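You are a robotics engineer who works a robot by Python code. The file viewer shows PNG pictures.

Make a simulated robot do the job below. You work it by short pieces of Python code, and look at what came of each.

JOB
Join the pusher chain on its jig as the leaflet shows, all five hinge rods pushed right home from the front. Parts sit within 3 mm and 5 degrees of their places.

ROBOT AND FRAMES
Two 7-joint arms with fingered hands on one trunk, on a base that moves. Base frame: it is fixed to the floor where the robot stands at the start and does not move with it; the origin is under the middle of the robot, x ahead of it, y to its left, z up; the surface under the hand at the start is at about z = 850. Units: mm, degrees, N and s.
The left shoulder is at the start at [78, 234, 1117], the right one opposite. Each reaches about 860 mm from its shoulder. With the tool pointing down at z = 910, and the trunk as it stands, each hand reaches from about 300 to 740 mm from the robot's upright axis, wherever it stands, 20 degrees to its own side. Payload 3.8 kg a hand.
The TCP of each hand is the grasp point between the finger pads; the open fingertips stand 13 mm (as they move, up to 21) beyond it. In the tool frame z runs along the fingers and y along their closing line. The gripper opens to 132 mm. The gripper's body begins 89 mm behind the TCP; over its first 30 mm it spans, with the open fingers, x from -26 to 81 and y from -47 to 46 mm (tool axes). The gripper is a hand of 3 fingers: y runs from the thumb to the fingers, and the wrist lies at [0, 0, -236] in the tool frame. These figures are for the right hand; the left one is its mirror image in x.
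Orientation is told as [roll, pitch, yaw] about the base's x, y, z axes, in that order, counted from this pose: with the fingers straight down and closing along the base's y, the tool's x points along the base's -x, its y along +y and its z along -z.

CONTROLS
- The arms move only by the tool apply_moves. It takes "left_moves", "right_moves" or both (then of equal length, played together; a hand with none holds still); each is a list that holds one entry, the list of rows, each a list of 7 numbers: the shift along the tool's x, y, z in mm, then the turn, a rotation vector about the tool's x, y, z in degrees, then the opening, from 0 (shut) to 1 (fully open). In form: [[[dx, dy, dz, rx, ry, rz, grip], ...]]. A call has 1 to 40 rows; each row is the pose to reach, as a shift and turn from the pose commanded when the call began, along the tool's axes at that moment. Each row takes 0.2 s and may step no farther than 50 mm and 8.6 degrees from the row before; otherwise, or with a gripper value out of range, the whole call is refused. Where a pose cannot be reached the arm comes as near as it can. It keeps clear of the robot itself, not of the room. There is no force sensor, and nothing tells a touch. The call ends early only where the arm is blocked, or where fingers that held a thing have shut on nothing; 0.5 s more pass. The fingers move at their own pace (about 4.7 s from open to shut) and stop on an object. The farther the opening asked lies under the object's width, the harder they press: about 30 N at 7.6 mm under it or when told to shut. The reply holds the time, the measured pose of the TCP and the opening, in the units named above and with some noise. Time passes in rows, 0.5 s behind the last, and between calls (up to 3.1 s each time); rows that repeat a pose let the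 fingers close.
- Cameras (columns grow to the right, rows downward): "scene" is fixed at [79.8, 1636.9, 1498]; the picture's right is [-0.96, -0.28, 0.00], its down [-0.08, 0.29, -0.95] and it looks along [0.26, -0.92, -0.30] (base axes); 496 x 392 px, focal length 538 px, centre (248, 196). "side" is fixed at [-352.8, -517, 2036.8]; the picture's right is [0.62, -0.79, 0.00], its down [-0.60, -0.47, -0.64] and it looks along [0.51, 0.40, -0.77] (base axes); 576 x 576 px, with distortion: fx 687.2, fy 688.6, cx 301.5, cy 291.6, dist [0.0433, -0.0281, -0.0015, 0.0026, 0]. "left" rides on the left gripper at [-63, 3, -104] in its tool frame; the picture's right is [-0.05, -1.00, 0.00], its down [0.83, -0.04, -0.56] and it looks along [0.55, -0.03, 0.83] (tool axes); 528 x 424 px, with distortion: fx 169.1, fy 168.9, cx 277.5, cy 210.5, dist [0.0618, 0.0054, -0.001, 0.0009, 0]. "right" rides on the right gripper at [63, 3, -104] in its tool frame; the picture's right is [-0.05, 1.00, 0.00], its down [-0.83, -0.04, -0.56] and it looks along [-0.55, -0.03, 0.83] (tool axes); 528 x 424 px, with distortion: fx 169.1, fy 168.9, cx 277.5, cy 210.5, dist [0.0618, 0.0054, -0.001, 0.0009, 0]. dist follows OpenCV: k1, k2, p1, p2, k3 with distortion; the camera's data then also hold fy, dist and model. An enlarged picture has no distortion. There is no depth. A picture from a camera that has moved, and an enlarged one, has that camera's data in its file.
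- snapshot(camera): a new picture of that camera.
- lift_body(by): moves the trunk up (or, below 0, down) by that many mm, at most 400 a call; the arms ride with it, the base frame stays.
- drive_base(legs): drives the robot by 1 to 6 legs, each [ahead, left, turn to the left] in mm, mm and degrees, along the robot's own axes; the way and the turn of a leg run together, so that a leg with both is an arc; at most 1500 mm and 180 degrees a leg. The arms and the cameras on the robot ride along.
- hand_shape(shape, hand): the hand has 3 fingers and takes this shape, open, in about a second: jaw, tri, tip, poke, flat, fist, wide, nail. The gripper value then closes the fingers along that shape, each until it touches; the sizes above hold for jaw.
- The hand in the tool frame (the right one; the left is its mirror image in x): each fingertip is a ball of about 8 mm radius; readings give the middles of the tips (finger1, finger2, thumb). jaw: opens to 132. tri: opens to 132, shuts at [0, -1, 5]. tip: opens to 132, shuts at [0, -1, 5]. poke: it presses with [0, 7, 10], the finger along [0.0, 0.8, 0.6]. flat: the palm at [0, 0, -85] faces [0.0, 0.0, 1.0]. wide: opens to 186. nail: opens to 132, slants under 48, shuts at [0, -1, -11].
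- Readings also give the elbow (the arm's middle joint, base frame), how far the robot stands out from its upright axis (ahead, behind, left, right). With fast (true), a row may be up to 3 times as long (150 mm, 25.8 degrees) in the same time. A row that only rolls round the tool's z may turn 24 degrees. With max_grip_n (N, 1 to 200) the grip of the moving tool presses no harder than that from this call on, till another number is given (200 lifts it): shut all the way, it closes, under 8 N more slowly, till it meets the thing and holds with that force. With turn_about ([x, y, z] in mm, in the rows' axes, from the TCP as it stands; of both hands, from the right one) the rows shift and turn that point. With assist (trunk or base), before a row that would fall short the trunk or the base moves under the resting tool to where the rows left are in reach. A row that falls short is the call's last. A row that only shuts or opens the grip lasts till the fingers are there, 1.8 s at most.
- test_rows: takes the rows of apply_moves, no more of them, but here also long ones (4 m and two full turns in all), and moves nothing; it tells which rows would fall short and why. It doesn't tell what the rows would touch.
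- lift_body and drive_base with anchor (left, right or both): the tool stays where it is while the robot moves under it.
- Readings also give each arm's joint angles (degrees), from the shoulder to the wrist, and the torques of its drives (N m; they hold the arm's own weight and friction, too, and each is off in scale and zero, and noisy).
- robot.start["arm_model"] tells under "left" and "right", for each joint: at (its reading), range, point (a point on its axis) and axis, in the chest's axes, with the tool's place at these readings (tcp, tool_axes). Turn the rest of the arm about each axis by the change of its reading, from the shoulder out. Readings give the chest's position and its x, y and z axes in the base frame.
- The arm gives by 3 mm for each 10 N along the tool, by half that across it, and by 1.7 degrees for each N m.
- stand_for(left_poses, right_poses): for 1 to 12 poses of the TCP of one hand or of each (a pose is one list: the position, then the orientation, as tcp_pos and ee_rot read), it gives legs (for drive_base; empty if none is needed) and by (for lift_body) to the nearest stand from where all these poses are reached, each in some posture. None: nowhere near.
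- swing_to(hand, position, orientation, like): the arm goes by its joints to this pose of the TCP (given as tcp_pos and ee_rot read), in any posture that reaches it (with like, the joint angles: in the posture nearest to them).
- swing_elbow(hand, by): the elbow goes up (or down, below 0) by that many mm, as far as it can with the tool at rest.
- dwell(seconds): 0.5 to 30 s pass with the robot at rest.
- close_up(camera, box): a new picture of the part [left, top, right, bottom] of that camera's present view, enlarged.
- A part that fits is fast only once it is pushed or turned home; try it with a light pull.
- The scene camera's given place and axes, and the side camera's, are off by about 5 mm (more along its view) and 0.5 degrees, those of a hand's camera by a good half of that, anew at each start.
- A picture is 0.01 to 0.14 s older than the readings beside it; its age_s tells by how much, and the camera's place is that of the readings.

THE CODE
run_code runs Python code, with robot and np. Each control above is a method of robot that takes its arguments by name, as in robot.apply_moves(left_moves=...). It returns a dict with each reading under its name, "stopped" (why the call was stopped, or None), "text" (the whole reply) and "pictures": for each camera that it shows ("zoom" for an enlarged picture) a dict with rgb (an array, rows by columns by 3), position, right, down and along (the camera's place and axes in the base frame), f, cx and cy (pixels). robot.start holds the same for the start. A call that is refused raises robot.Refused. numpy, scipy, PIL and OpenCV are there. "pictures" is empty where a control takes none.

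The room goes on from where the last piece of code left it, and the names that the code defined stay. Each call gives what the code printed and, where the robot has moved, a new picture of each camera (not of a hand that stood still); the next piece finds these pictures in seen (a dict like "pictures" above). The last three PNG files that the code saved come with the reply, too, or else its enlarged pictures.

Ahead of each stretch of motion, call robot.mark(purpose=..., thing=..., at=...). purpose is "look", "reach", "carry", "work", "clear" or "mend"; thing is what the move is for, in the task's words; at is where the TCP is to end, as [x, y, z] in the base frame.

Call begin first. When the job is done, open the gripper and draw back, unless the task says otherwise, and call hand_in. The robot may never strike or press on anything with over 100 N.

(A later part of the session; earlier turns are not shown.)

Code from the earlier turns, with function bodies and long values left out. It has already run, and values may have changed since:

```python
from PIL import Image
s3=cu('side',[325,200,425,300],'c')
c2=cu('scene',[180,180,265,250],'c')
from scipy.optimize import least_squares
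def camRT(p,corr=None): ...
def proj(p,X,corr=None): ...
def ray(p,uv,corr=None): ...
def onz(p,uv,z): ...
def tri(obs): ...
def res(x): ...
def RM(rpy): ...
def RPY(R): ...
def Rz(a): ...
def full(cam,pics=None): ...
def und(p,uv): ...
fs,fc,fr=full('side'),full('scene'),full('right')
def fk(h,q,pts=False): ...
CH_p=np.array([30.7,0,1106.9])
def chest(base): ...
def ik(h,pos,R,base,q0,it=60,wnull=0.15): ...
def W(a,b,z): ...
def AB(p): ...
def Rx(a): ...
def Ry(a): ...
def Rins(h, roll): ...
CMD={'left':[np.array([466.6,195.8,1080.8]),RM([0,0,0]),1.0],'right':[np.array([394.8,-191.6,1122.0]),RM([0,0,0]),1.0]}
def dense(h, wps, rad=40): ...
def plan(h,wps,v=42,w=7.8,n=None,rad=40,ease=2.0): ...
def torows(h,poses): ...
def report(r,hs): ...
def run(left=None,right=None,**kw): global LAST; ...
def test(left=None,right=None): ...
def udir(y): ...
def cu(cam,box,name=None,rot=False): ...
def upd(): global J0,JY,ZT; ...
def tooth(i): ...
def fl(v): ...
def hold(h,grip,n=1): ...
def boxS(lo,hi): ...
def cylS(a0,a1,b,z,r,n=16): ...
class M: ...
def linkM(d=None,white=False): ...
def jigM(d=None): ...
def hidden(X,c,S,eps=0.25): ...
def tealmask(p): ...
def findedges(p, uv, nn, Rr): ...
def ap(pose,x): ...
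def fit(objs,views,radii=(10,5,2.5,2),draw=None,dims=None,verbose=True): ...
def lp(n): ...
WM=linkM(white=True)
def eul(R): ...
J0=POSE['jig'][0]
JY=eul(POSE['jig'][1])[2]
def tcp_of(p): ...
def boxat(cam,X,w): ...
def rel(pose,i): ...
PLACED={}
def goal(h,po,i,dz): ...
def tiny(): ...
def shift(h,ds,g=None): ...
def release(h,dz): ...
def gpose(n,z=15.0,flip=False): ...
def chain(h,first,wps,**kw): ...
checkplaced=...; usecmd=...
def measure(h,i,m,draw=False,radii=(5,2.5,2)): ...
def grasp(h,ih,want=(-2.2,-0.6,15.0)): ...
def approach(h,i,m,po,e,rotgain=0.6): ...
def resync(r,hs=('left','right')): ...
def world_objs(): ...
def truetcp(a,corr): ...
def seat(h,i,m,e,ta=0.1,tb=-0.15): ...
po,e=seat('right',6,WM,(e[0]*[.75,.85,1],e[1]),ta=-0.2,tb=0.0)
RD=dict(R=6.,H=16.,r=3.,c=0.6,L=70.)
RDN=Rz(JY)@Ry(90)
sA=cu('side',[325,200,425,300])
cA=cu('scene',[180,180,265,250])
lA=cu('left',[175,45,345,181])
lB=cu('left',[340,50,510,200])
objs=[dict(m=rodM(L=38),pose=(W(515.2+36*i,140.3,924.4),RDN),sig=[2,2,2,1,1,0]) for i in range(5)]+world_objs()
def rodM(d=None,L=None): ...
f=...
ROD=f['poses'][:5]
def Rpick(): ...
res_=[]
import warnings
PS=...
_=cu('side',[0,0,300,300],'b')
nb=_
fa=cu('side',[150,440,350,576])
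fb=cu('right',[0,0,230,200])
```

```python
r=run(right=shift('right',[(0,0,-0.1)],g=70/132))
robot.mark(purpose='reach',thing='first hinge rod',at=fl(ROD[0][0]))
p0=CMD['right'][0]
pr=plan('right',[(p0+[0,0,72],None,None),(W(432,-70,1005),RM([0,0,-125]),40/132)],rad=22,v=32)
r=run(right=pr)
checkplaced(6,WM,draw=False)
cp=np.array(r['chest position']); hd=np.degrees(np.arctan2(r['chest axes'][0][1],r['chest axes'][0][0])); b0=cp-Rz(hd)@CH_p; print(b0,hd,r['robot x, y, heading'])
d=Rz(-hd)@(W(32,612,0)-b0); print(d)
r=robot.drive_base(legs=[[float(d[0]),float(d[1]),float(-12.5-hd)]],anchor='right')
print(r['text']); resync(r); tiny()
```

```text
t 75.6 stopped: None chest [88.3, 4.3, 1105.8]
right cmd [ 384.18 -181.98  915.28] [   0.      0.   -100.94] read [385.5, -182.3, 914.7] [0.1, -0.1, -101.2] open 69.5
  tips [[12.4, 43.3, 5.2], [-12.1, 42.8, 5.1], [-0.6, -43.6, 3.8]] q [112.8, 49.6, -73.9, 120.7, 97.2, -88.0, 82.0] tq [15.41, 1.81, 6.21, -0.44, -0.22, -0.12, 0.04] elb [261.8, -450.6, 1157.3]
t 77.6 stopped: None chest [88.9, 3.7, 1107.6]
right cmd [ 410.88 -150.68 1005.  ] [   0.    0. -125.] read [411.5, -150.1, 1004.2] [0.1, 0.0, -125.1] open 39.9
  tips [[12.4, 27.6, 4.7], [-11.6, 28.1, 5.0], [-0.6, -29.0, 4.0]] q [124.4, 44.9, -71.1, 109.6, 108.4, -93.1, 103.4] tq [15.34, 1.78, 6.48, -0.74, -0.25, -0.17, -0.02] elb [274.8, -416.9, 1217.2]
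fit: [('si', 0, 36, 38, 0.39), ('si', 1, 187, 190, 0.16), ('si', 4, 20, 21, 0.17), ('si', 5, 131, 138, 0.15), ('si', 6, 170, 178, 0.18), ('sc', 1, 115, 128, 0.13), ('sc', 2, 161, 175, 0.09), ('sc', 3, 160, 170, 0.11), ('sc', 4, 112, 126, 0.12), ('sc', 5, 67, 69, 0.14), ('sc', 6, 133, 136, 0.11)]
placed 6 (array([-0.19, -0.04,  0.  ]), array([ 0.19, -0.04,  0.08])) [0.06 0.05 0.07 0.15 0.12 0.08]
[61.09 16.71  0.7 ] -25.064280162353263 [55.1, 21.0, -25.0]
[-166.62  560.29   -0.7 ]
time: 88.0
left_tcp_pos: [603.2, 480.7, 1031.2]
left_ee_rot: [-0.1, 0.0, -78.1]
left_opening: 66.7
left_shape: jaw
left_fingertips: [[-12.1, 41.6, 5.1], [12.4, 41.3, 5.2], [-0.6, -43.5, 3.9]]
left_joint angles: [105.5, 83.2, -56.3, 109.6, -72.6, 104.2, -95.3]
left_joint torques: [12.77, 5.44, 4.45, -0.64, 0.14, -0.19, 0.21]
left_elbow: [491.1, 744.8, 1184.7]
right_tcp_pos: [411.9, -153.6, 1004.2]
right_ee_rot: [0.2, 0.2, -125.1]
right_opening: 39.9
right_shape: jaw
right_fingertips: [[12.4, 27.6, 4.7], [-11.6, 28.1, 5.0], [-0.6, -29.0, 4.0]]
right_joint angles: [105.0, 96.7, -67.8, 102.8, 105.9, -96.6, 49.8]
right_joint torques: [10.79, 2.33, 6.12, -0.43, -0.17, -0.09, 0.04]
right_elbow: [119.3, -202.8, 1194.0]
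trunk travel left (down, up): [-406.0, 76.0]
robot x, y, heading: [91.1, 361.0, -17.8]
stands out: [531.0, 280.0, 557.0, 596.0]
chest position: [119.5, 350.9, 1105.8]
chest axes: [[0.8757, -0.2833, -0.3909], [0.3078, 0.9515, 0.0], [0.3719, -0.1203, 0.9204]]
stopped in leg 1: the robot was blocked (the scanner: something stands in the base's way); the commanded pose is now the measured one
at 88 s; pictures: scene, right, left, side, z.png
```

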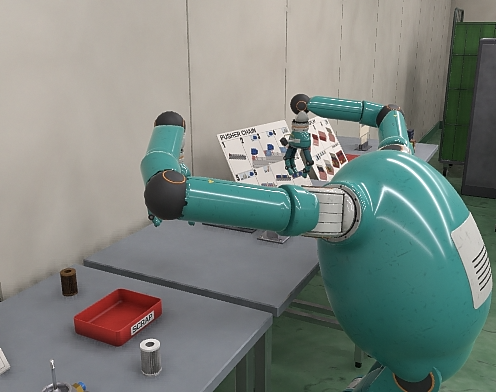

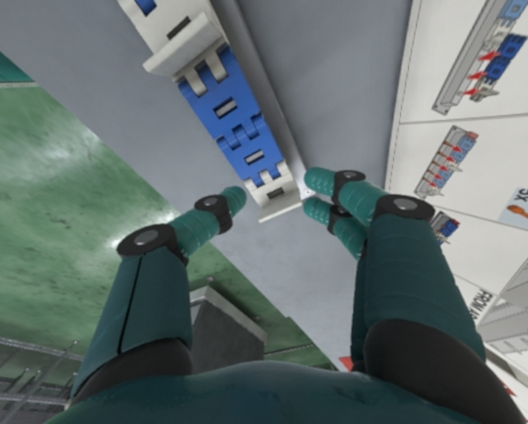

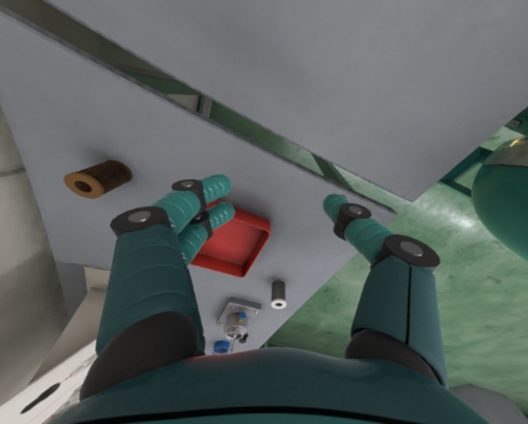

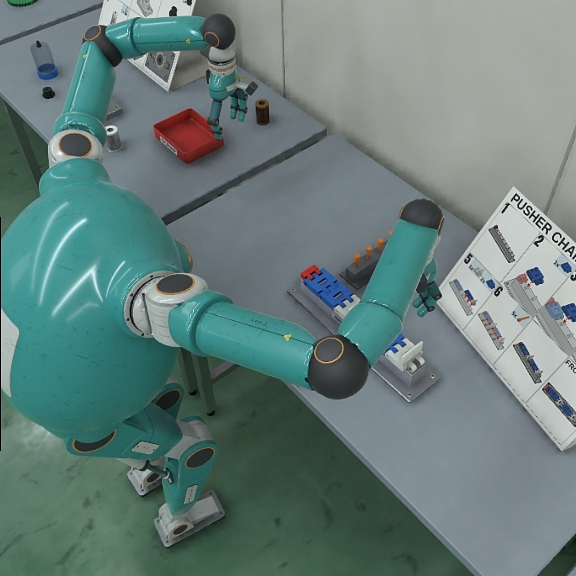

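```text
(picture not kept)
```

```python
fa=cu('side',[110,340,300,560],'a')
for uv in [(211,413),(194,394)]: print(AB(onz(fs,und(fs,uv),0)))
print(AB([91,360,0]))
res_=[]
for a0 in [-35]:
  for b0 in [480,520,560,600,640]:
    for hd in [-8,-2,4,10,20]:
        base=(*W(a0,b0,0)[:2],hd); ms=[];qs=[]
        for pos,R,q0 in [(W(659,140,970),Rpick(),[116,56,-83,40,99,-98,88]),(W(587,140,970),Rpick(),[102,90,-77,92,101,-86,115]),(W(308,114,909),Rins('right',0),[40,113,-112,135,91,94,62]),(W(308,-86,909),Rins('right',0),[30,110,-108,101,92,93,102]),(W(372,114,909),Rins('right',0),[50,113,-114,134,95,88,62]),(W(372,-86,909),Rins('right',0),[40,110,-105,101,92,93,102])]:
            q,e,m,el=ik('right',pos,R,base,q0,it=30,wnull=0.08); ms.append(m-e);qs.append(np.r_[q,el])
        res_.append((min(ms),a0,b0,hd,np.round(ms),np.round(qs)))
for o in res_: print(o[1:5])
res_.sort(key=lambda o:-o[0])
print(res_[0][5]);print(res_[1][5])
```

```text
[279.12 531.27   0.  ]
[278.27 630.     0.  ]
[ 21.05 370.73   0.  ]
(-35, 480, -8, array([ 16.,  21., -22.,  22.,  -2.,  31.]))
(-35, 480, -2, array([ 20.,  22., -17.,  11.,  -6.,  23.]))
(-35, 480, 4, array([ 21.,  23., -10.,   1.,  -4.,  13.]))
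(-35, 480, 10, array([ 22.,  24., -25., -42.,   0.,   2.]))
(-35, 480, 20, array([ 25.,  26., -22., -42., -56., -46.]))
(-35, 520, -8, array([-5., 20.,  1., 22.,  4., 32.]))
(-35, 520, -2, array([19., 21.,  2., 11.,  4., 23.]))
(-35, 520, 4, array([20., 23.,  1.,  1.,  4., 12.]))
(-35, 520, 10, array([ 22.,  25., -37., -35.,   2.,   3.]))
(-35, 520, 20, array([ 25.,  24., -39., -32., -64., -33.]))
(-35, 560, -8, array([-13.,  20.,   7.,  22.,  10.,  33.]))
(-35, 560, -2, array([16., 21.,  8., 11., 10., 23.]))
(-35, 560, 4, array([20., 22.,  1.,  1., 11., 12.]))
(-35, 560, 10, array([ 21.,  25., -44., -23.,   3.,   3.]))
(-35, 560, 20, array([ 25.,  23., -52., -22., -66., -18.]))
(-35, 600, -8, array([-25.,  19.,  13.,  22.,  16.,  33.]))
(-35, 600, -2, array([ 4., 21., 12., 11., 16., 22.]))
(-35, 600, 4, array([18., 22.,  1.,  3., 14., 13.]))
(-35, 600, 10, array([ 20.,  25., -47., -10.,   3.,   5.]))
(-35, 600, 20, array([ 24.,  23., -57., -12., -64.,  -2.]))
(-35, 640, -8, array([-39.,  19.,  20.,  22.,  23.,  32.]))
(-35, 640, -2, array([-11.,  20.,  12.,  12.,  23.,  23.]))
(-35, 640, 4, array([-7., 21.,  1.,  5., 14., 14.]))
(-35, 640, 10, array([  2.,  24., -47.,   1.,   3.,   8.]))
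(-35, 640, 20, array([ 21.,  25., -54.,   1., -58.,   5.]))
[[ 111.   62.  -81.   18.   97.  -97.   81.  408.  143. 1165.]
 [ 106.   86.  -78.   65.  101.  -94.  102.  306.   48. 1180.]
 [  29.  113. -105.  136.   97.  104.   67.  141.    2. 1188.]
 [  18.  111. -102.   97.  104.  104.  107.  139.   -1. 1179.]
 [  42.  115. -105.  134.  105.   92.   69.  142.    5. 1197.]
 [  28.  112. -101.   95.  104.   92.  107.  143.    1. 1185.]]
[[ 109.   68.  -79.   25.   96.  -96.   81.  393.  152. 1166.]
 [ 105.   87.  -78.   58.  101.  -94.   95.  311.   86. 1178.]
 [  28.  115. -106.  130.   97.  103.   76.  147.   44. 1198.]
 [  15.  108. -100.   87.  107.  104.  115.  143.   34. 1162.]
 [  41.  116. -106.  128.  104.   91.   77.  146.   47. 1205.]
 [  25.  109. -100.   85.  105.   93.  115.  151.   36. 1168.]]
at 88 s; pictures: a.png
```

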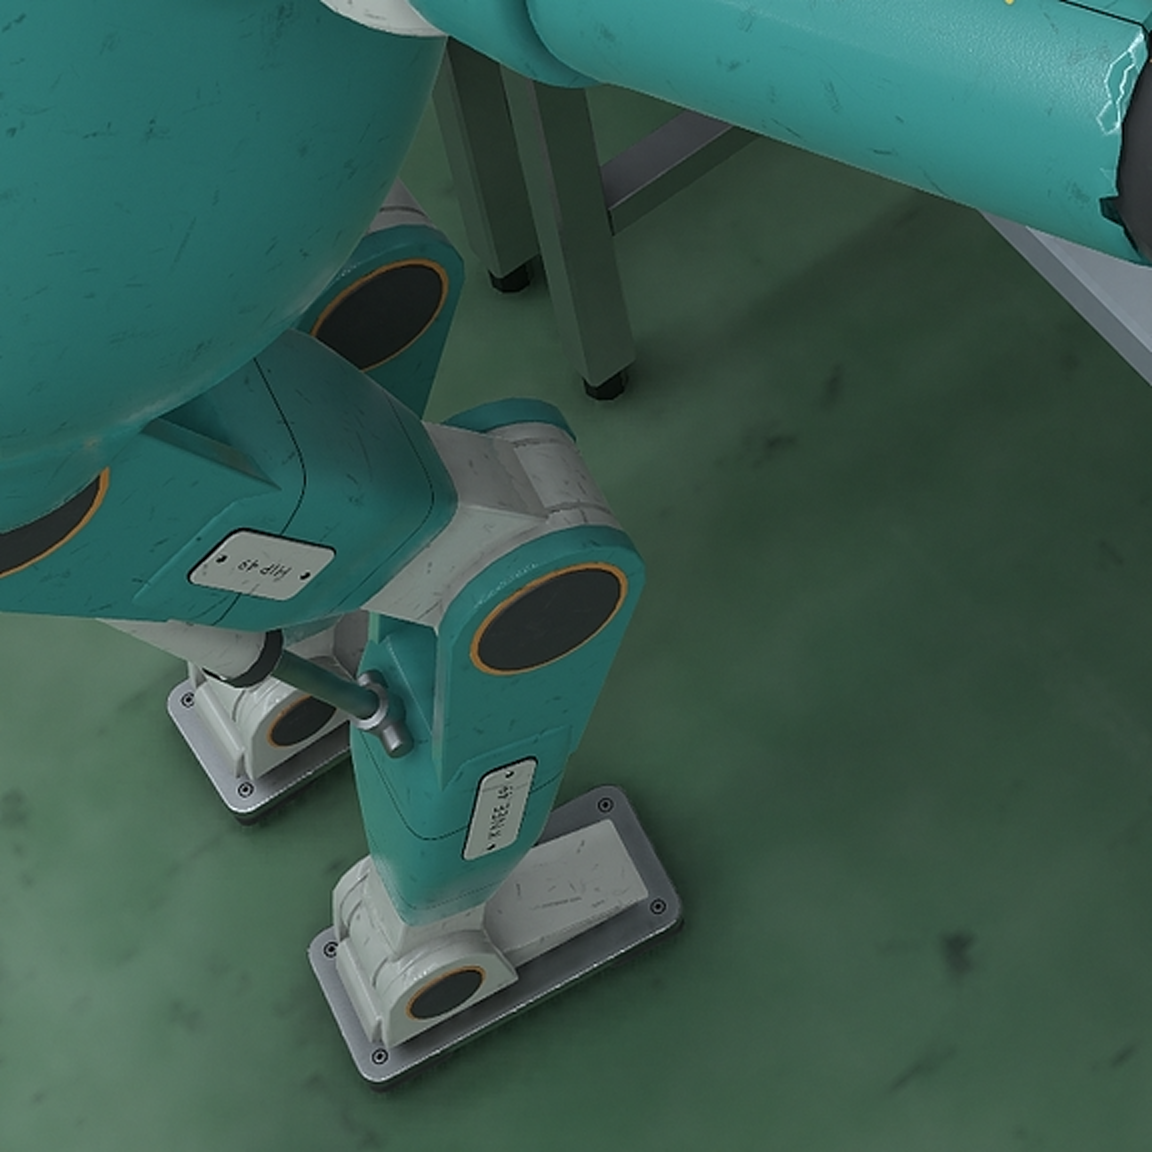

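```python
def basepose(r):
    cp=np.array(r['chest position']); hd=np.degrees(np.arctan2(r['chest axes'][0][1],r['chest axes'][0][0])); b=cp-Rz(hd)@CH_p; return b*[1,1,0],hd
def legs(r,goals):
    b,hd=basepose(r); out=[]
    for a_,b_,h_ in goals:
        d=Rz(-(hd+h_)/2)@(W(a_,b_,0)-b); out.append([float(d[0]),float(d[1]),float(h_-hd)]); b,hd=W(a_,b_,0),h_
    return out
lg=legs(r,[(-30,415,-14),(-34,562,-2)]); print(lg)
r=robot.drive_base(legs=lg,anchor='right')
print(r['text']); resync(r); tiny(); b,hd=basepose(r); print(AB(b),hd); BASE=(b[0],b[1],hd)
```

```text
[[-53.956832697400635, 39.48859437785704, 3.927048743379917], [3.5344172363576556, 147.01193113077366, 12.0]]
time: 93.5
left_tcp_pos: [532.0, 815.5, 1030.7]
left_ee_rot: [-0.1, -0.1, -61.9]
left_opening: 66.7
left_shape: jaw
left_fingertips: [[-12.1, 41.6, 5.1], [12.4, 41.3, 5.2], [-0.6, -43.5, 3.9]]
left_joint angles: [105.5, 83.2, -56.3, 109.6, -72.6, 104.2, -95.3]
left_joint torques: [12.91, 4.9, 4.04, -0.4, 0.03, -0.22, 0.18]
left_elbow: [351.0, 1035.7, 1185.1]
right_tcp_pos: [415.1, -151.3, 1004.1]
right_ee_rot: [0.3, 0.3, -125.0]
right_opening: 39.9
right_shape: jaw
right_fingertips: [[12.4, 27.6, 4.7], [-11.6, 28.1, 5.0], [-0.6, -29.0, 4.0]]
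right_joint angles: [89.2, 114.0, -71.7, 63.9, 109.0, -93.8, 7.4]
right_joint torques: [6.27, 5.41, 5.36, -0.76, -0.2, -0.15, 0.05]
right_elbow: [162.2, 10.7, 1209.5]
trunk travel left (down, up): [-406.0, 76.0]
robot x, y, heading: [75.2, 554.8, -1.9]
stands out: [524.0, 280.0, 558.0, 750.0]
chest position: [103.5, 556.9, 1106.9]
chest axes: [[0.92, -0.0288, -0.3909], [0.0313, 0.9995, -0.0002], [0.3907, -0.0121, 0.9204]]
[-34.34 561.54   0.  ] -1.7930214660730202
at 94 s; pictures: scene, left, side, z.png
```

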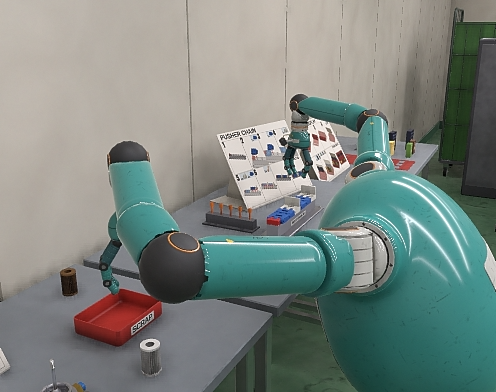

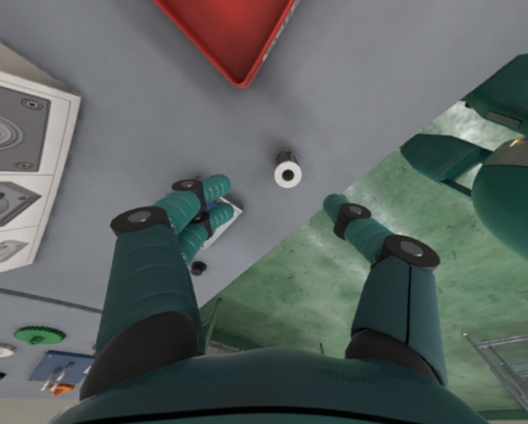

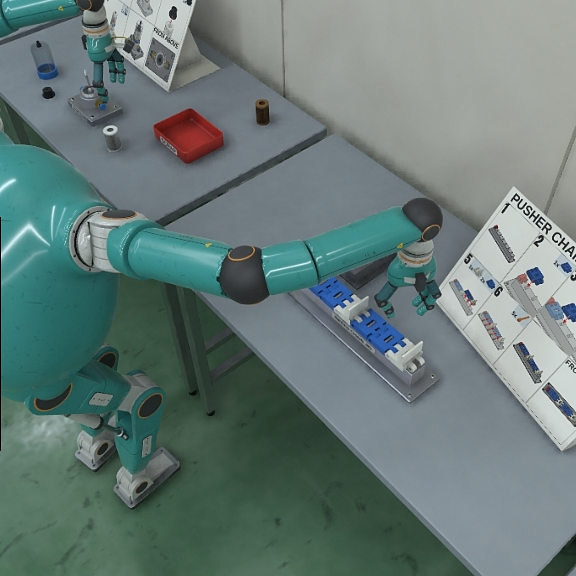

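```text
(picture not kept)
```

```python
a=cu('right',[150,50,350,210])
f=fit(world_objs(),[([a],[5,5,5,.3,.3,.3])],radii=(20,10,5,2.5,2),verbose=False)
tp,tR=truetcp(a,f['corr'][0]); print(tp,RPY(tR),tcp_of(a)[0],f['dv'])
def hinge(k): return tooth(k)+Rz(JY)@np.array([-27.6,-25,8])
RI=Rins('right',0); RP=Rpick()
def Rp(f): return Rz(JY)@Ry(90*(1-f))@Rz(-JY)@RI
for k in (1,3,5):
    top=ROD[k-1][0]; hk=hinge(k); pre=hk-W(78,0,0)
    ps=[(top+[0,0,40],RP,.3),(top,RP,.3),(top+[0,0,45],RP,.3)]
    for f_ in (.25,.5,.75): ps.append(((top+[0,0,80])*(1-f_)+(pre+[0,0,70])*f_,Rp(f_),.3))
    ps+=[(pre+[0,0,50],RI,.3),(pre,RI,.3),(hk-W(12,0,0),RI,.3)]
    t=test(right=ps)
tiny()
```

```text
[ 413.19 -152.79 1003.87] [   0.24    0.26 -124.91] [ 415.53 -151.12 1003.41] [[-0.81  2.38  1.12 -0.08  0.   -0.07]]
9 rows: right hand would fall short: row 6, 7, 8 (row 6: joint 4 at its end (1 is at the shoulder); short by 25.0 mm and 11.0 degrees; another posture of the arm reaches the last pose; with assist the robot looks for a place from which the rows are in reach)
right fingertips at the last pose, as now bent (base frame): [[386.0, 14.0, 921.0], [386.0, 14.0, 897.0], [396.0, 70.0, 909.0]]
9 rows: every row is in reach
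right fingertips at the last pose, as now bent (base frame): [[367.0, -84.0, 921.0], [367.0, -84.0, 897.0], [377.0, -28.0, 909.0]]
9 rows: right hand would fall short: row 6, 7, 8, 9 (row 6: joint 2 at its end (1 is at the shoulder); short by 56.0 mm and 13.0 degrees; another posture of the arm reaches the last pose; with assist the robot looks for a place from which the rows are in reach)
right fingertips at the last pose, as now bent (base frame): [[348.0, -182.0, 920.0], [348.0, -182.0, 896.0], [358.0, -126.0, 909.0]]
at 94 s; pictures: scene, side, z.png
```

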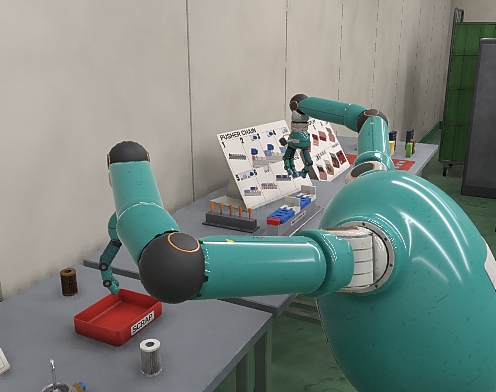

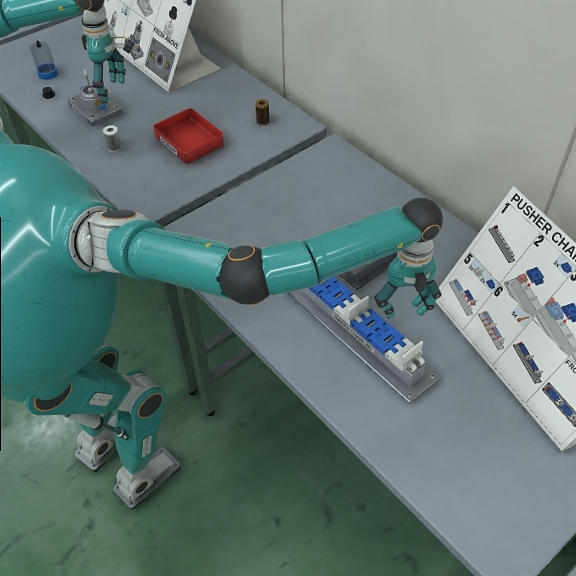

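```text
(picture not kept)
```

```python
p,R,P_,A_=fk('right',[100,90,-77,90,100,0,100],True); print('a5.a7',A_[4]@A_[6])
def tq(ps):
    t=robot.test_rows(right_moves=[torows('right',ps)])['text'].split('\n')[0]
    return 'ok' if 'every row' in t else t[29:130]
def transfer(k,bv,top=None):
    top=ROD[k-1][0] if top is None else top; hk=AB(hinge(k)); ta=AB(top)
    return [(top+[0,0,48],RP,None),(W(465,bv+35,990),Rp(.45),None),(W(350,bv,960),Rp(.85),None),(W(305,bv+(hk[1]-bv)*.6,935),RI,None),(W(306,hk[1],hk[2]),RI,None)]
for k in (1,2,3,4,5):
    for bv in (-90,-50,-10,30,70):
        top=ROD[k-1][0]
        ps=[(top+[0,0,40],RP,.3),(top,RP,.3)]
        ps=chain('right',ps,transfer(k,bv),rad=40)+[(hinge(k)-W(12,0,0),RI,.3)]
        print(k,bv,len(ps),tq(ps))
tiny()
```

```text
a5.a7 0.9999999978191688
1 -90 21 row 19 (row 19: the arm would meet the robot's body; short by 26.0 mm and 0.0 degrees; another postur
1 -50 21 row 19 (row 19: the arm would meet the robot's body; short by 27.0 mm and 0.0 degrees; another postur
1 -10 20 row 18 (row 18: the arm would meet the robot's body; short by 26.0 mm and 0.0 degrees; another postur
1 30 19 row 17 (row 17: the arm would meet the robot's body; short by 20.0 mm and 0.0 degrees; another postur
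1 70 19 row 17 (row 17: the arm would meet the robot's body; short by 14.0 mm and 1.0 degrees; another postur
2 -90 20 ok
2 -50 20 ok
2 -10 19 ok
2 30 19 ok
2 70 19 ok
3 -90 20 ok
3 -50 19 ok
3 -10 19 ok
3 30 19 ok
3 70 19 ok
4 -90 20 row 13, 14, 15, 16, 17, 18, 19, 20 (row 13: joint 2, 5 at its end (1 is at the shoulder); short by 16
4 -50 19 row 12, 13, 14, 15, 16, 17, 18, 19 (row 12: joint 2, 5 at its end (1 is at the shoulder); short by 15
4 -10 19 row 11, 12, 13, 14, 15, 16, 17, 18, 19 (row 11: joint 2 at its end (1 is at the shoulder); short by 4
4 30 19 row 11, 12, 13, 14, 15, 16, 17, 18, 19 (row 11: joint 2 at its end (1 is at the shoulder); short by 1
4 70 19 row 11, 12, 13, 14, 15, 16, 17, 18, 19 (row 11: joint 2 at its end (1 is at the shoulder); short by 1
5 -90 20 row 13, 14, 15, 16, 17, 18, 19, 20 (row 13: joint 2, 5 at its end (1 is at the shoulder); short by 8.
5 -50 19 row 12, 13, 14, 15, 16, 17, 18, 19 (row 12: joint 2 at its end (1 is at the shoulder); short by 14.0 
5 -10 19 row 11, 12, 13, 14, 15, 16, 17, 18, 19 (row 11: joint 2 at its end (1 is at the shoulder); short by 6
5 30 20 row 11, 12, 13, 14, 15, 16, 17, 18, 19, 20 (row 11: joint 2 at its end (1 is at the shoulder); short 
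5 70 20 row 11, 12, 13, 14, 15, 16, 17, 18, 19, 20 (row 11: joint 2 at its end (1 is at the shoulder); short
at 94 s; pictures: scene, side, z.png
```

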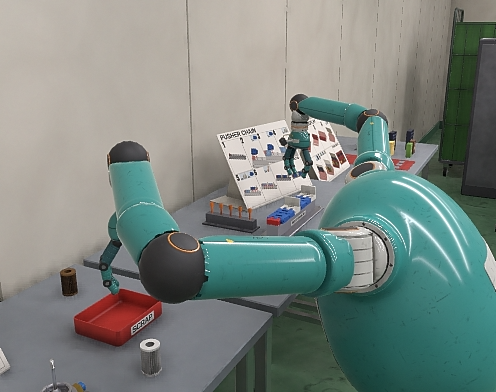

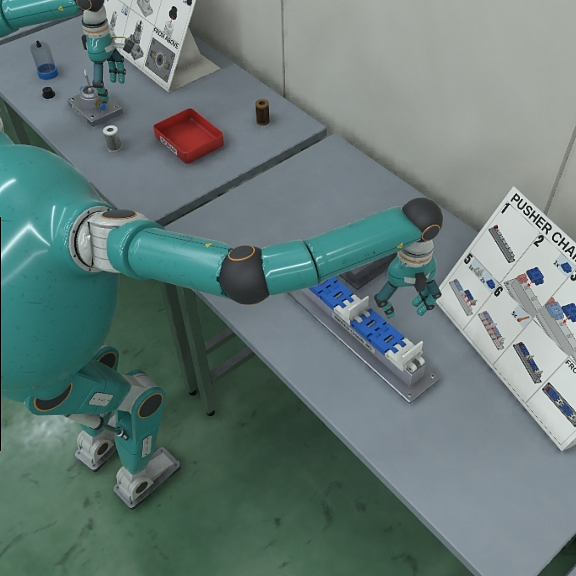

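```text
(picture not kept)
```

```python
def tq(ps):
    t=robot.test_rows(right_moves=[torows('right',ps)])['text'].split('\n')[0]
    import re
    return 'ok' if 'every row' in t else re.sub(r' \(1 is at the shoulder\)|; another.*|; with assist.*','',t[29:])
def transfer(k,bv,z1=985,z2=935,a1=470,a2=350,roll=0,top=None):
    top=ROD[k-1][0] if top is None else top; hk=AB(hinge(k)); ta=AB(top); Q=Rz(roll)
    return [(top+[0,0,48],RP,None),(W(a1,bv+35,z1),Rp(.45)@Rz(roll*.45),None),(W(a2,bv,z2+20),Rp(.85)@Rz(roll*.85),None),(W(305,bv+(hk[1]-bv)*.4,z2),RI@Q,None),(W(306,hk[1],hk[2]),RI@Q,None)]
for k,kw in [(1,dict(bv=30,z2=915)),(1,dict(bv=60,z2=915)),(1,dict(bv=60,z2=915,roll=25)),(1,dict(bv=60,z2=915,roll=-25)),(1,dict(bv=100,z2=915)),(1,dict(bv=100,z2=915,roll=25)),(4,dict(bv=0,a1=540)),(4,dict(bv=0,a1=540,a2=400)),(4,dict(bv=60,a1=420)),(5,dict(bv=0,a1=560,a2=400)),(5,dict(bv=-50,a1=560,a2=420)),(4,dict(bv=-30,top=ROD[0][0])),(5,dict(bv=-60,top=ROD[0][0]))]:
    top=kw.get('top',ROD[k-1][0])
    ps=[(top+[0,0,40],RP,.3),(top,RP,.3)]
    ps=chain('right',ps,transfer(k,**kw),rad=40); ps+=[(hinge(k)-W(x,0,0),ps[-1][1],.3) for x in (70,60,45,30,12)]
    print(k,kw,len(ps),tq(ps))
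tiny()
```

```text
1 {'bv': 30, 'z2': 915} 23 row 17 (row 17: the arm would meet the robot's body; short by 18.0 mm and 0.0 degrees
1 {'bv': 60, 'z2': 915} 23 row 17 (row 17: the arm would meet the robot's body; short by 6.0 mm and 0.0 degrees
1 {'bv': 60, 'z2': 915, 'roll': 25} 23 row 17 (row 17: the arm would meet the robot's body; short by 13.0 mm and 1.0 degrees
1 {'bv': 60, 'z2': 915, 'roll': -25} 23 row 17 (row 17: the arm would meet the robot's body; short by 4.0 mm and 0.0 degrees
1 {'bv': 100, 'z2': 915} 22 ok
1 {'bv': 100, 'z2': 915, 'roll': 25} 23 ok
4 {'bv': 0, 'a1': 540} 23 row 13, 14, 15, 16, 17, 18, 19, 20, 21, 22, 23 (row 13: joint 2 at its end; short by 40.0 mm and 7.0 degrees
4 {'bv': 0, 'a1': 540, 'a2': 400} 23 ok
4 {'bv': 60, 'a1': 420} 24 row 10, 11, 12, 13, 14, 15, 16, 17, 18, 19, 20, 21, 22, 23, 24 (row 10: joint 2 at its end; short by 8.0 mm and 2.0 degrees
5 {'bv': 0, 'a1': 560, 'a2': 400} 24 ok
5 {'bv': -50, 'a1': 560, 'a2': 420} 24 row 14, 15, 16, 17, 18, 19, 20, 21, 22, 23, 24 (row 14: joint 2, 5 at its end; short by 30.0 mm and 7.0 degrees
4 {'bv': -30, 'top': array([532.17,  40.27, 924.68])} 23 ok
5 {'bv': -60, 'top': array([532.17,  40.27, 924.68])} 23 ok
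at 94 s; pictures: scene, side, z.png
```

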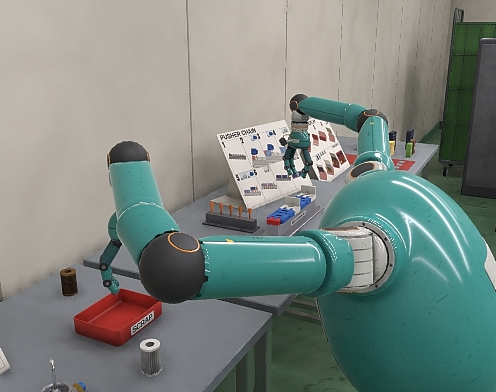

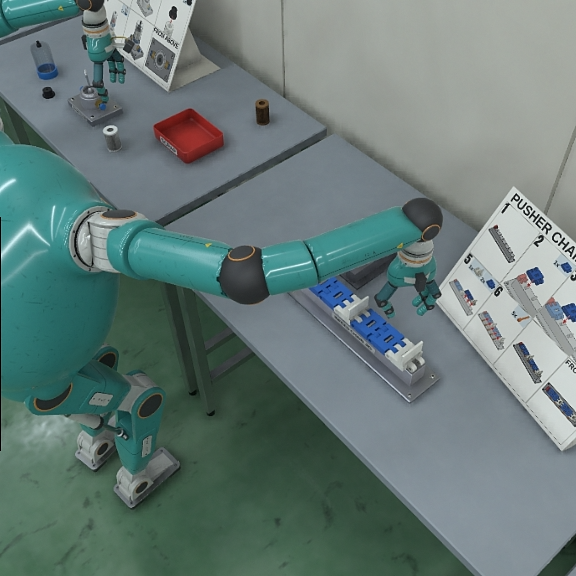

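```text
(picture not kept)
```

```python
CMD['right'][0]=np.array([413.3,-152.6,1003.9])
robot.mark(purpose='reach',thing='first hinge rod',at=fl(ROD[0][0]))
g=ROD[0][0]-RP@np.array([0,3.0,2.0])
pr=plan('right',[(g+[0,0,60],RP,22/132),(g,None,None)],rad=30,v=36)
print(tq(pr))
r=run(right=pr)
a=usecmd(cu('right',[200,130,360,258],'a')); b=usecmd(cu('right',[150,0,400,200]))
s=cu('side',boxat('side',g,70),'b'); c=cu('scene',boxat('scene',g,50),'c')
```

```text
ok
t 96.4 stopped: None chest [103.6, 556.9, 1106.9]
right cmd [532.73  43.21 926.68] [  0.     0.   169.06] read [533.6, 44.9, 925.7] [0.2, 0.0, 169.3] open 21.9
  tips [[12.3, 19.2, 5.9], [-12.7, 19.3, 5.5], [-0.2, -20.2, 3.5]] q [86.3, 99.3, -64.2, 89.8, 101.9, -86.7, 112.0] tq [9.89, 5.75, 6.48, -0.12, -0.13, -0.04, -0.02] elb [237.7, 15.1, 1173.2]
at 96 s; pictures: scene, right, side, a.png, b.png, c.png
```

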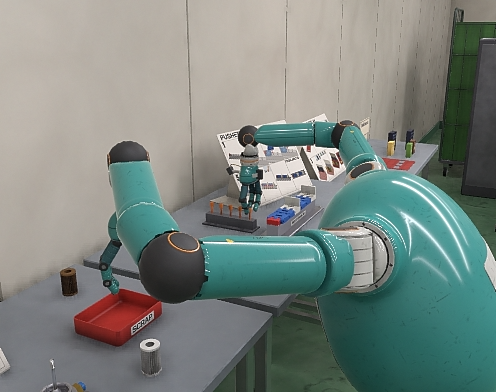

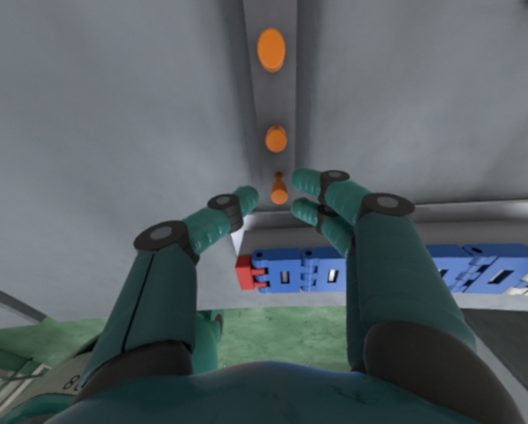

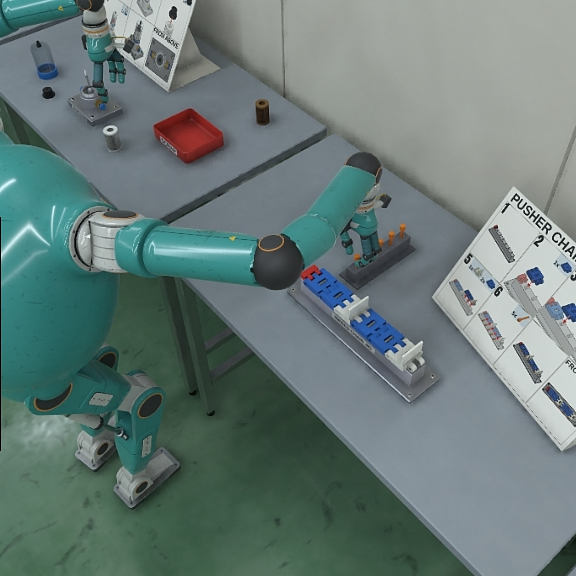

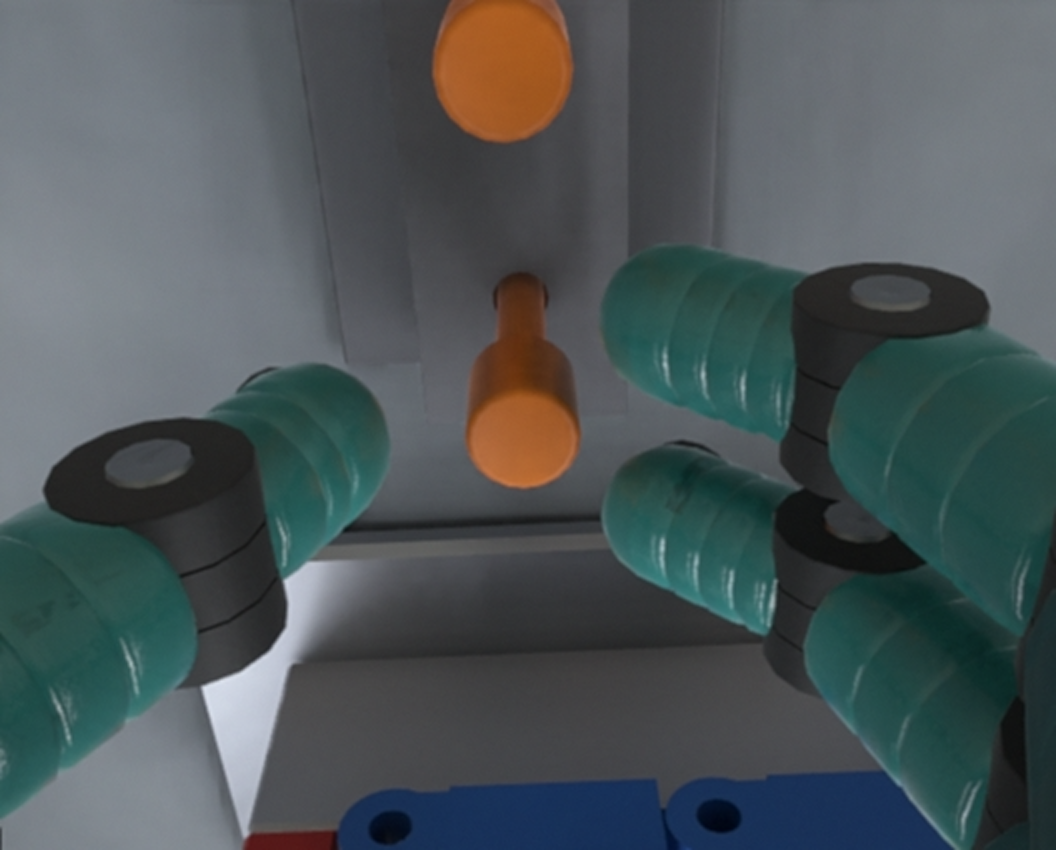

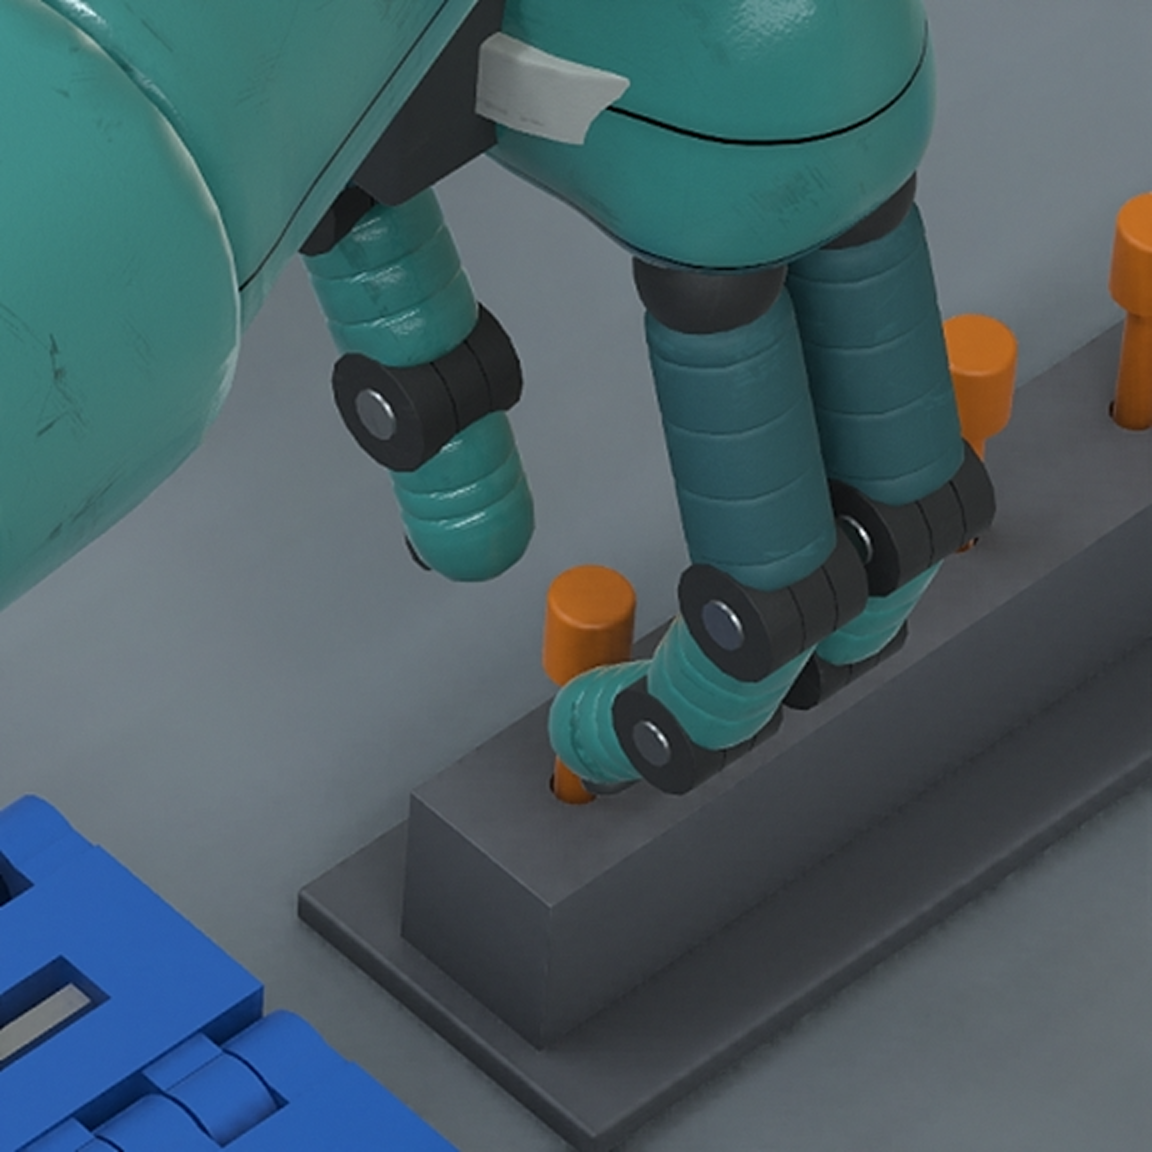

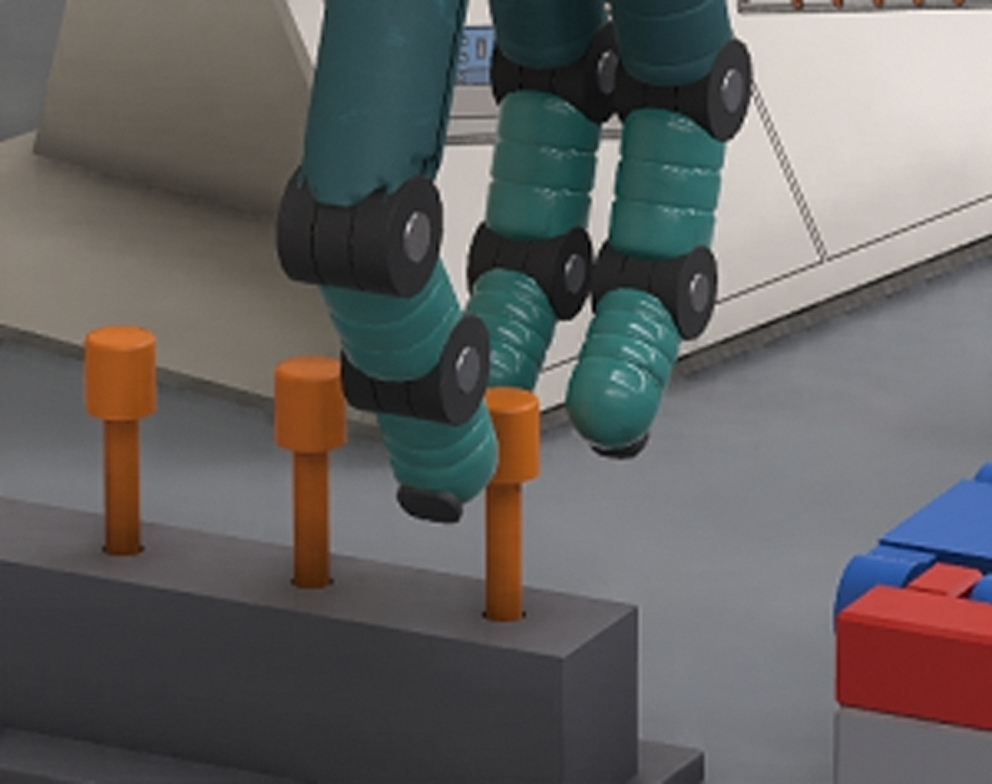

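```python
RD.update(R=6.,H=13.,r=2.93,L=68.)
RS=rodM(L=38)
INRACK=[0,1,2,3,4]
def rack_objs(): return [dict(m=RS,pose=ROD[i]) for i in INRACK]
d_=usecmd(cu('right',[220,220,380,348]))
f=fit(rack_objs()+world_objs(),[([a,b,d_],[3,3,3,.3,.3,.3])],radii=(16,8,4,2))
tp,tR=truetcp(a,f['corr'][0]); print(tp,RPY(tR),'rod top in tool',tR.T@(ROD[0][0]-tp),f['dv'])
a['corr']=f['corr'][0]
SIL=[(a,0,[(602,318),(612,277),(640,251),(672,244),(610,358),(632,385)]),(a,1,[(602,515),(612,476),(640,450),(610,550),(632,574)]),(a,2,[(390,436),(380,398),(353,372),(320,363),(382,472)]),(s,2,[(535,520),(520,562),(470,582),(432,568)]),(s,1,[(549,730),(560,693),(562,765)]),(c,1,[(567,403),(580,436),(612,447),(645,435)]),(c,2,[(497,455),(485,490)])]
T3=np.array([[12,19.2,5.2],[-12,19.2,5.2],[0,-20.1,3.9]])
def rs(x):
    o=[]
    for p,i,uvs in SIL:
        C=tp+tR@(T3[i]+x[:3])
        for uv in uvs:
            t,d=ray(p,uv,p.get('corr')); o.append(np.linalg.norm(np.cross(C-t,d))-x[3+(i==2)])
    return np.array(o)
so=least_squares(rs,[0,0,0,8,8.5]); print(so.x,so.fun)
print('rod top in finger frame',tR.T@(ROD[0][0]-tp)-so.x[:3]); tiny()
```

```text
fit: [('ri', 0, 45, 61, 0.65), ('ri', 1, 32, 40, 0.47), ('ri', 6, 33, 33, 0.25), ('ri', 7, 29, 29, 0.21), ('ri', 8, 1, 1, 0.41), ('ri', 0, 46, 61, 0.45), ('ri', 1, 38, 51, 0.37), ('ri', 2, 37, 51, 0.62), ('ri', 5, 37, 45, 0.4), ('ri', 6, 164, 175, 0.27), ('ri', 7, 116, 119, 0.2), ('ri', 8, 1, 1, 0.31)]
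[530.95  42.23 925.71] [  0.17  -0.1  169.3 ] rod top in tool [1.56 1.7  1.03] [[0.79 0.49 1.64 0.13 0.01 0.02]]
[ 1.05 -1.55 -0.69  7.74  9.1 ] [-0.25 -0.25 -0.51 -0.92  0.15  0.5   0.1   0.36  0.49  0.15  0.09  0.13  0.49  0.34 -0.21 -0.37 -0.15  0.33 -0.   -0.37 -0.16 -0.24  0.09  0.14  0.45 -0.05
 -0.14 -0.22  0.03]
rod top in finger frame [0.51 3.25 1.72]
at 96 s; pictures: z.png
```

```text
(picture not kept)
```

```python
FOFF=so.x[:3].copy()
cur=tR.T@(ROD[0][0]-tp)-FOFF
p_=CMD['right'][0]+RP@(cur-np.array([0.1,3.8,-0.2]))
r=run(right=[(p_,RP,14/132),(p_,RP,0.0)],max_grip_n=20)
a=usecmd(cu('right',[200,130,360,258],'a'))
s=cu('side',boxat('side',g,70)); c=cu('scene',boxat('scene',g,50))
Image.fromarray(s['rgb']).save('b.png');Image.fromarray(c['rgb']).save('c.png')
```

```text
t 98.1 stopped: None chest [103.5, 556.9, 1106.9]
right cmd [533.24  43.68 924.77] [  0.     0.   169.06] read [533.7, 45.4, 924.5] [0.2, 0.0, 169.3] open 0.7
  tips [[12.1, 2.7, 3.2], [-11.6, 2.1, 2.7], [0.0, -4.0, 1.3]] q [86.3, 99.1, -64.2, 89.9, 101.8, -86.6, 112.3] tq [9.96, 5.6, 6.42, -0.64, -0.3, -0.21, -0.01] elb [238.4, 16.3, 1173.4]
at 99 s; pictures: scene, right, side, a.png, b.png, c.png
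```

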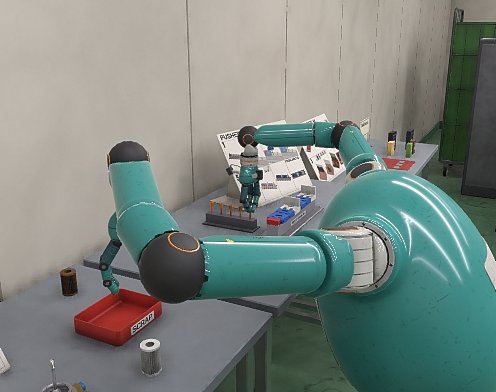

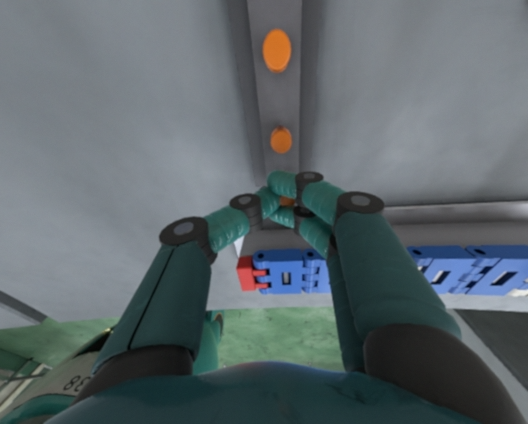

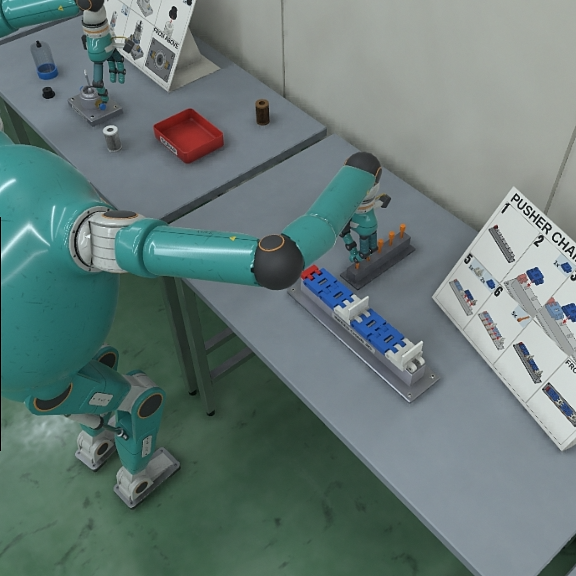

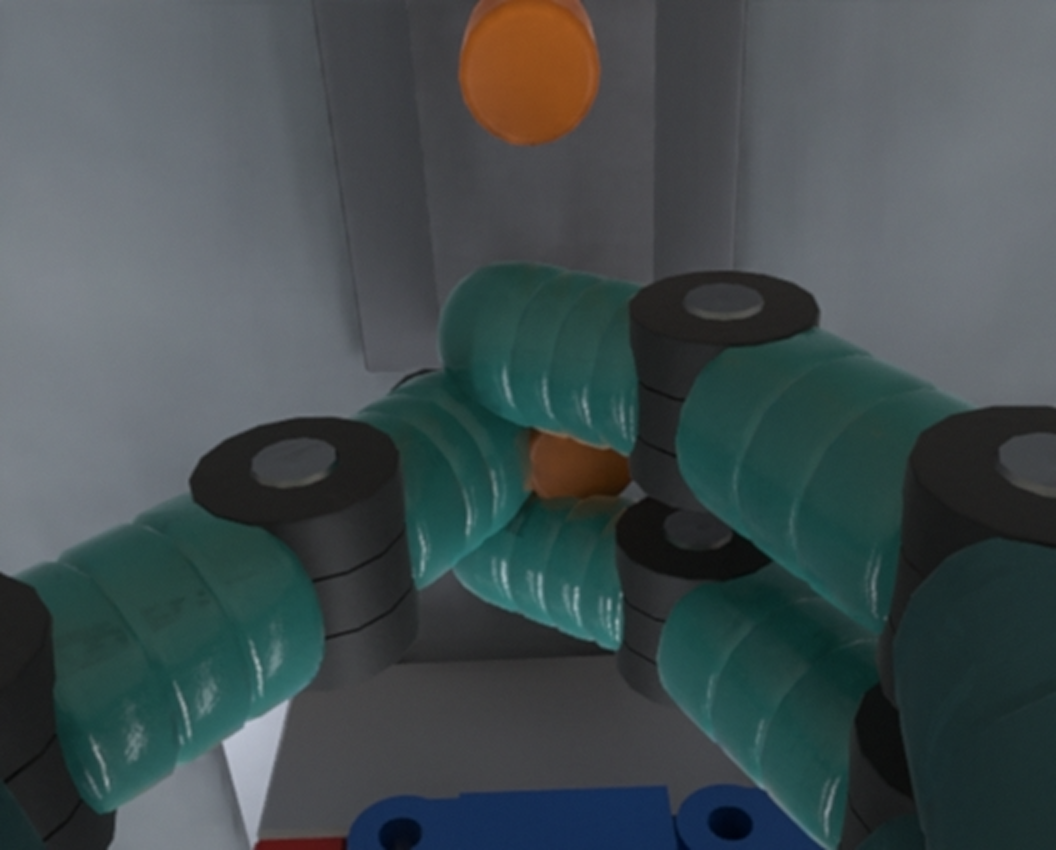

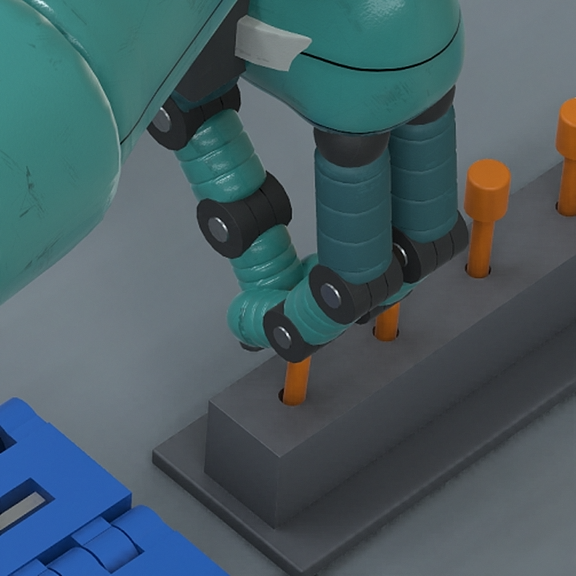

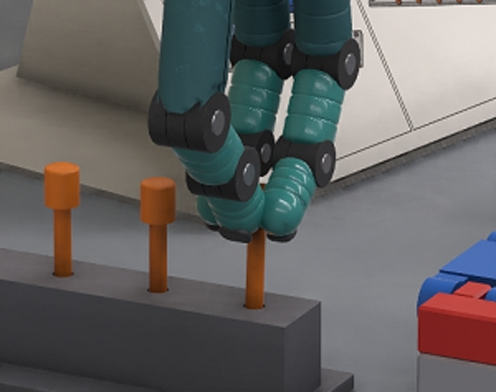

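```python
INRACK=[1,2,3,4]
b=usecmd(cu('right',[150,0,400,200])); d_=usecmd(cu('right',[220,220,380,348]))
sA2=cu('side',[325,200,425,300]); cA2=cu('scene',[180,180,265,250])
objs=[dict(m=RS,pose=(ROD[0][0]+W(0,-5,0),Rz(JY)@Rx(4.5)@Ry(90)),sig=[2,2,1,3,3,0])]+[dict(m=RS,pose=ROD[i],sig=[1,1,1,1,1,0]) for i in INRACK]+world_objs()
f=fit(objs,[([a,b,d_],[3,3,3,.3,.3,.3]),([sA2],None),([cA2],None)],radii=(10,6,3,2),draw=[(sA2,'b')])
tp,tR=truetcp(a,f['corr'][0]); print(tp,RPY(tR))
for (t,R),o in zip(f['poses'][:5],ROD): print(AB(t-o[0]),AB(R[:,0])*57.3)
print('rod top in finger frame',tR.T@(f['poses'][0][0]-tp)-FOFF)
_=cu('right',[250,165,320,221],'a')
```

```text
fit: [('ri', 0, 5, 5, 0.23), ('ri', 1, 14, 39, 1.2), ('ri', 6, 31, 31, 0.26), ('ri', 7, 20, 20, 0.31), ('ri', 0, 1, 2, 0.97), ('ri', 1, 44, 49, 0.54), ('ri', 2, 45, 51, 0.38), ('ri', 5, 21, 27, 0.44), ('ri', 6, 167, 175, 0.26), ('ri', 7, 66, 70, 0.27), ('si', 0, 18, 31, 0.56), ('si', 1, 7, 13, 0.91), ('si', 2, 69, 69, 0.18), ('si', 3, 70, 70, 0.15), ('si', 4, 68, 68, 0.13), ('si', 5, 21, 21, 0.35), ('si', 6, 45, 45, 0.24), ('si', 7, 89, 92, 0.26), ('si', 8, 15, 15, 0.39), ('sc', 0, 22, 25, 0.6), ('sc', 1, 66, 74, 0.28), ('sc', 2, 74, 74, 0.26), ('sc', 3, 74, 74, 0.19), ('sc', 4, 74, 74, 0.27)]
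[531.69  43.61 924.6 ] [  0.17  -0.13 169.33]
[-2.19 -4.47 -0.23] [  5.08   4.17 -56.92]
[ 0.06 -1.13 -0.08] [ -0.26  -0.27 -57.3 ]
[-0.21 -0.85  0.05] [  0.    -0.13 -57.3 ]
[-0.11 -0.53 -0.06] [  0.28   0.21 -57.3 ]
[-0.1  -0.24 -0.06] [  0.28   0.37 -57.3 ]
rod top in finger frame [-2.17  9.2   0.86]
at 99 s; pictures: b.png, a.png
```

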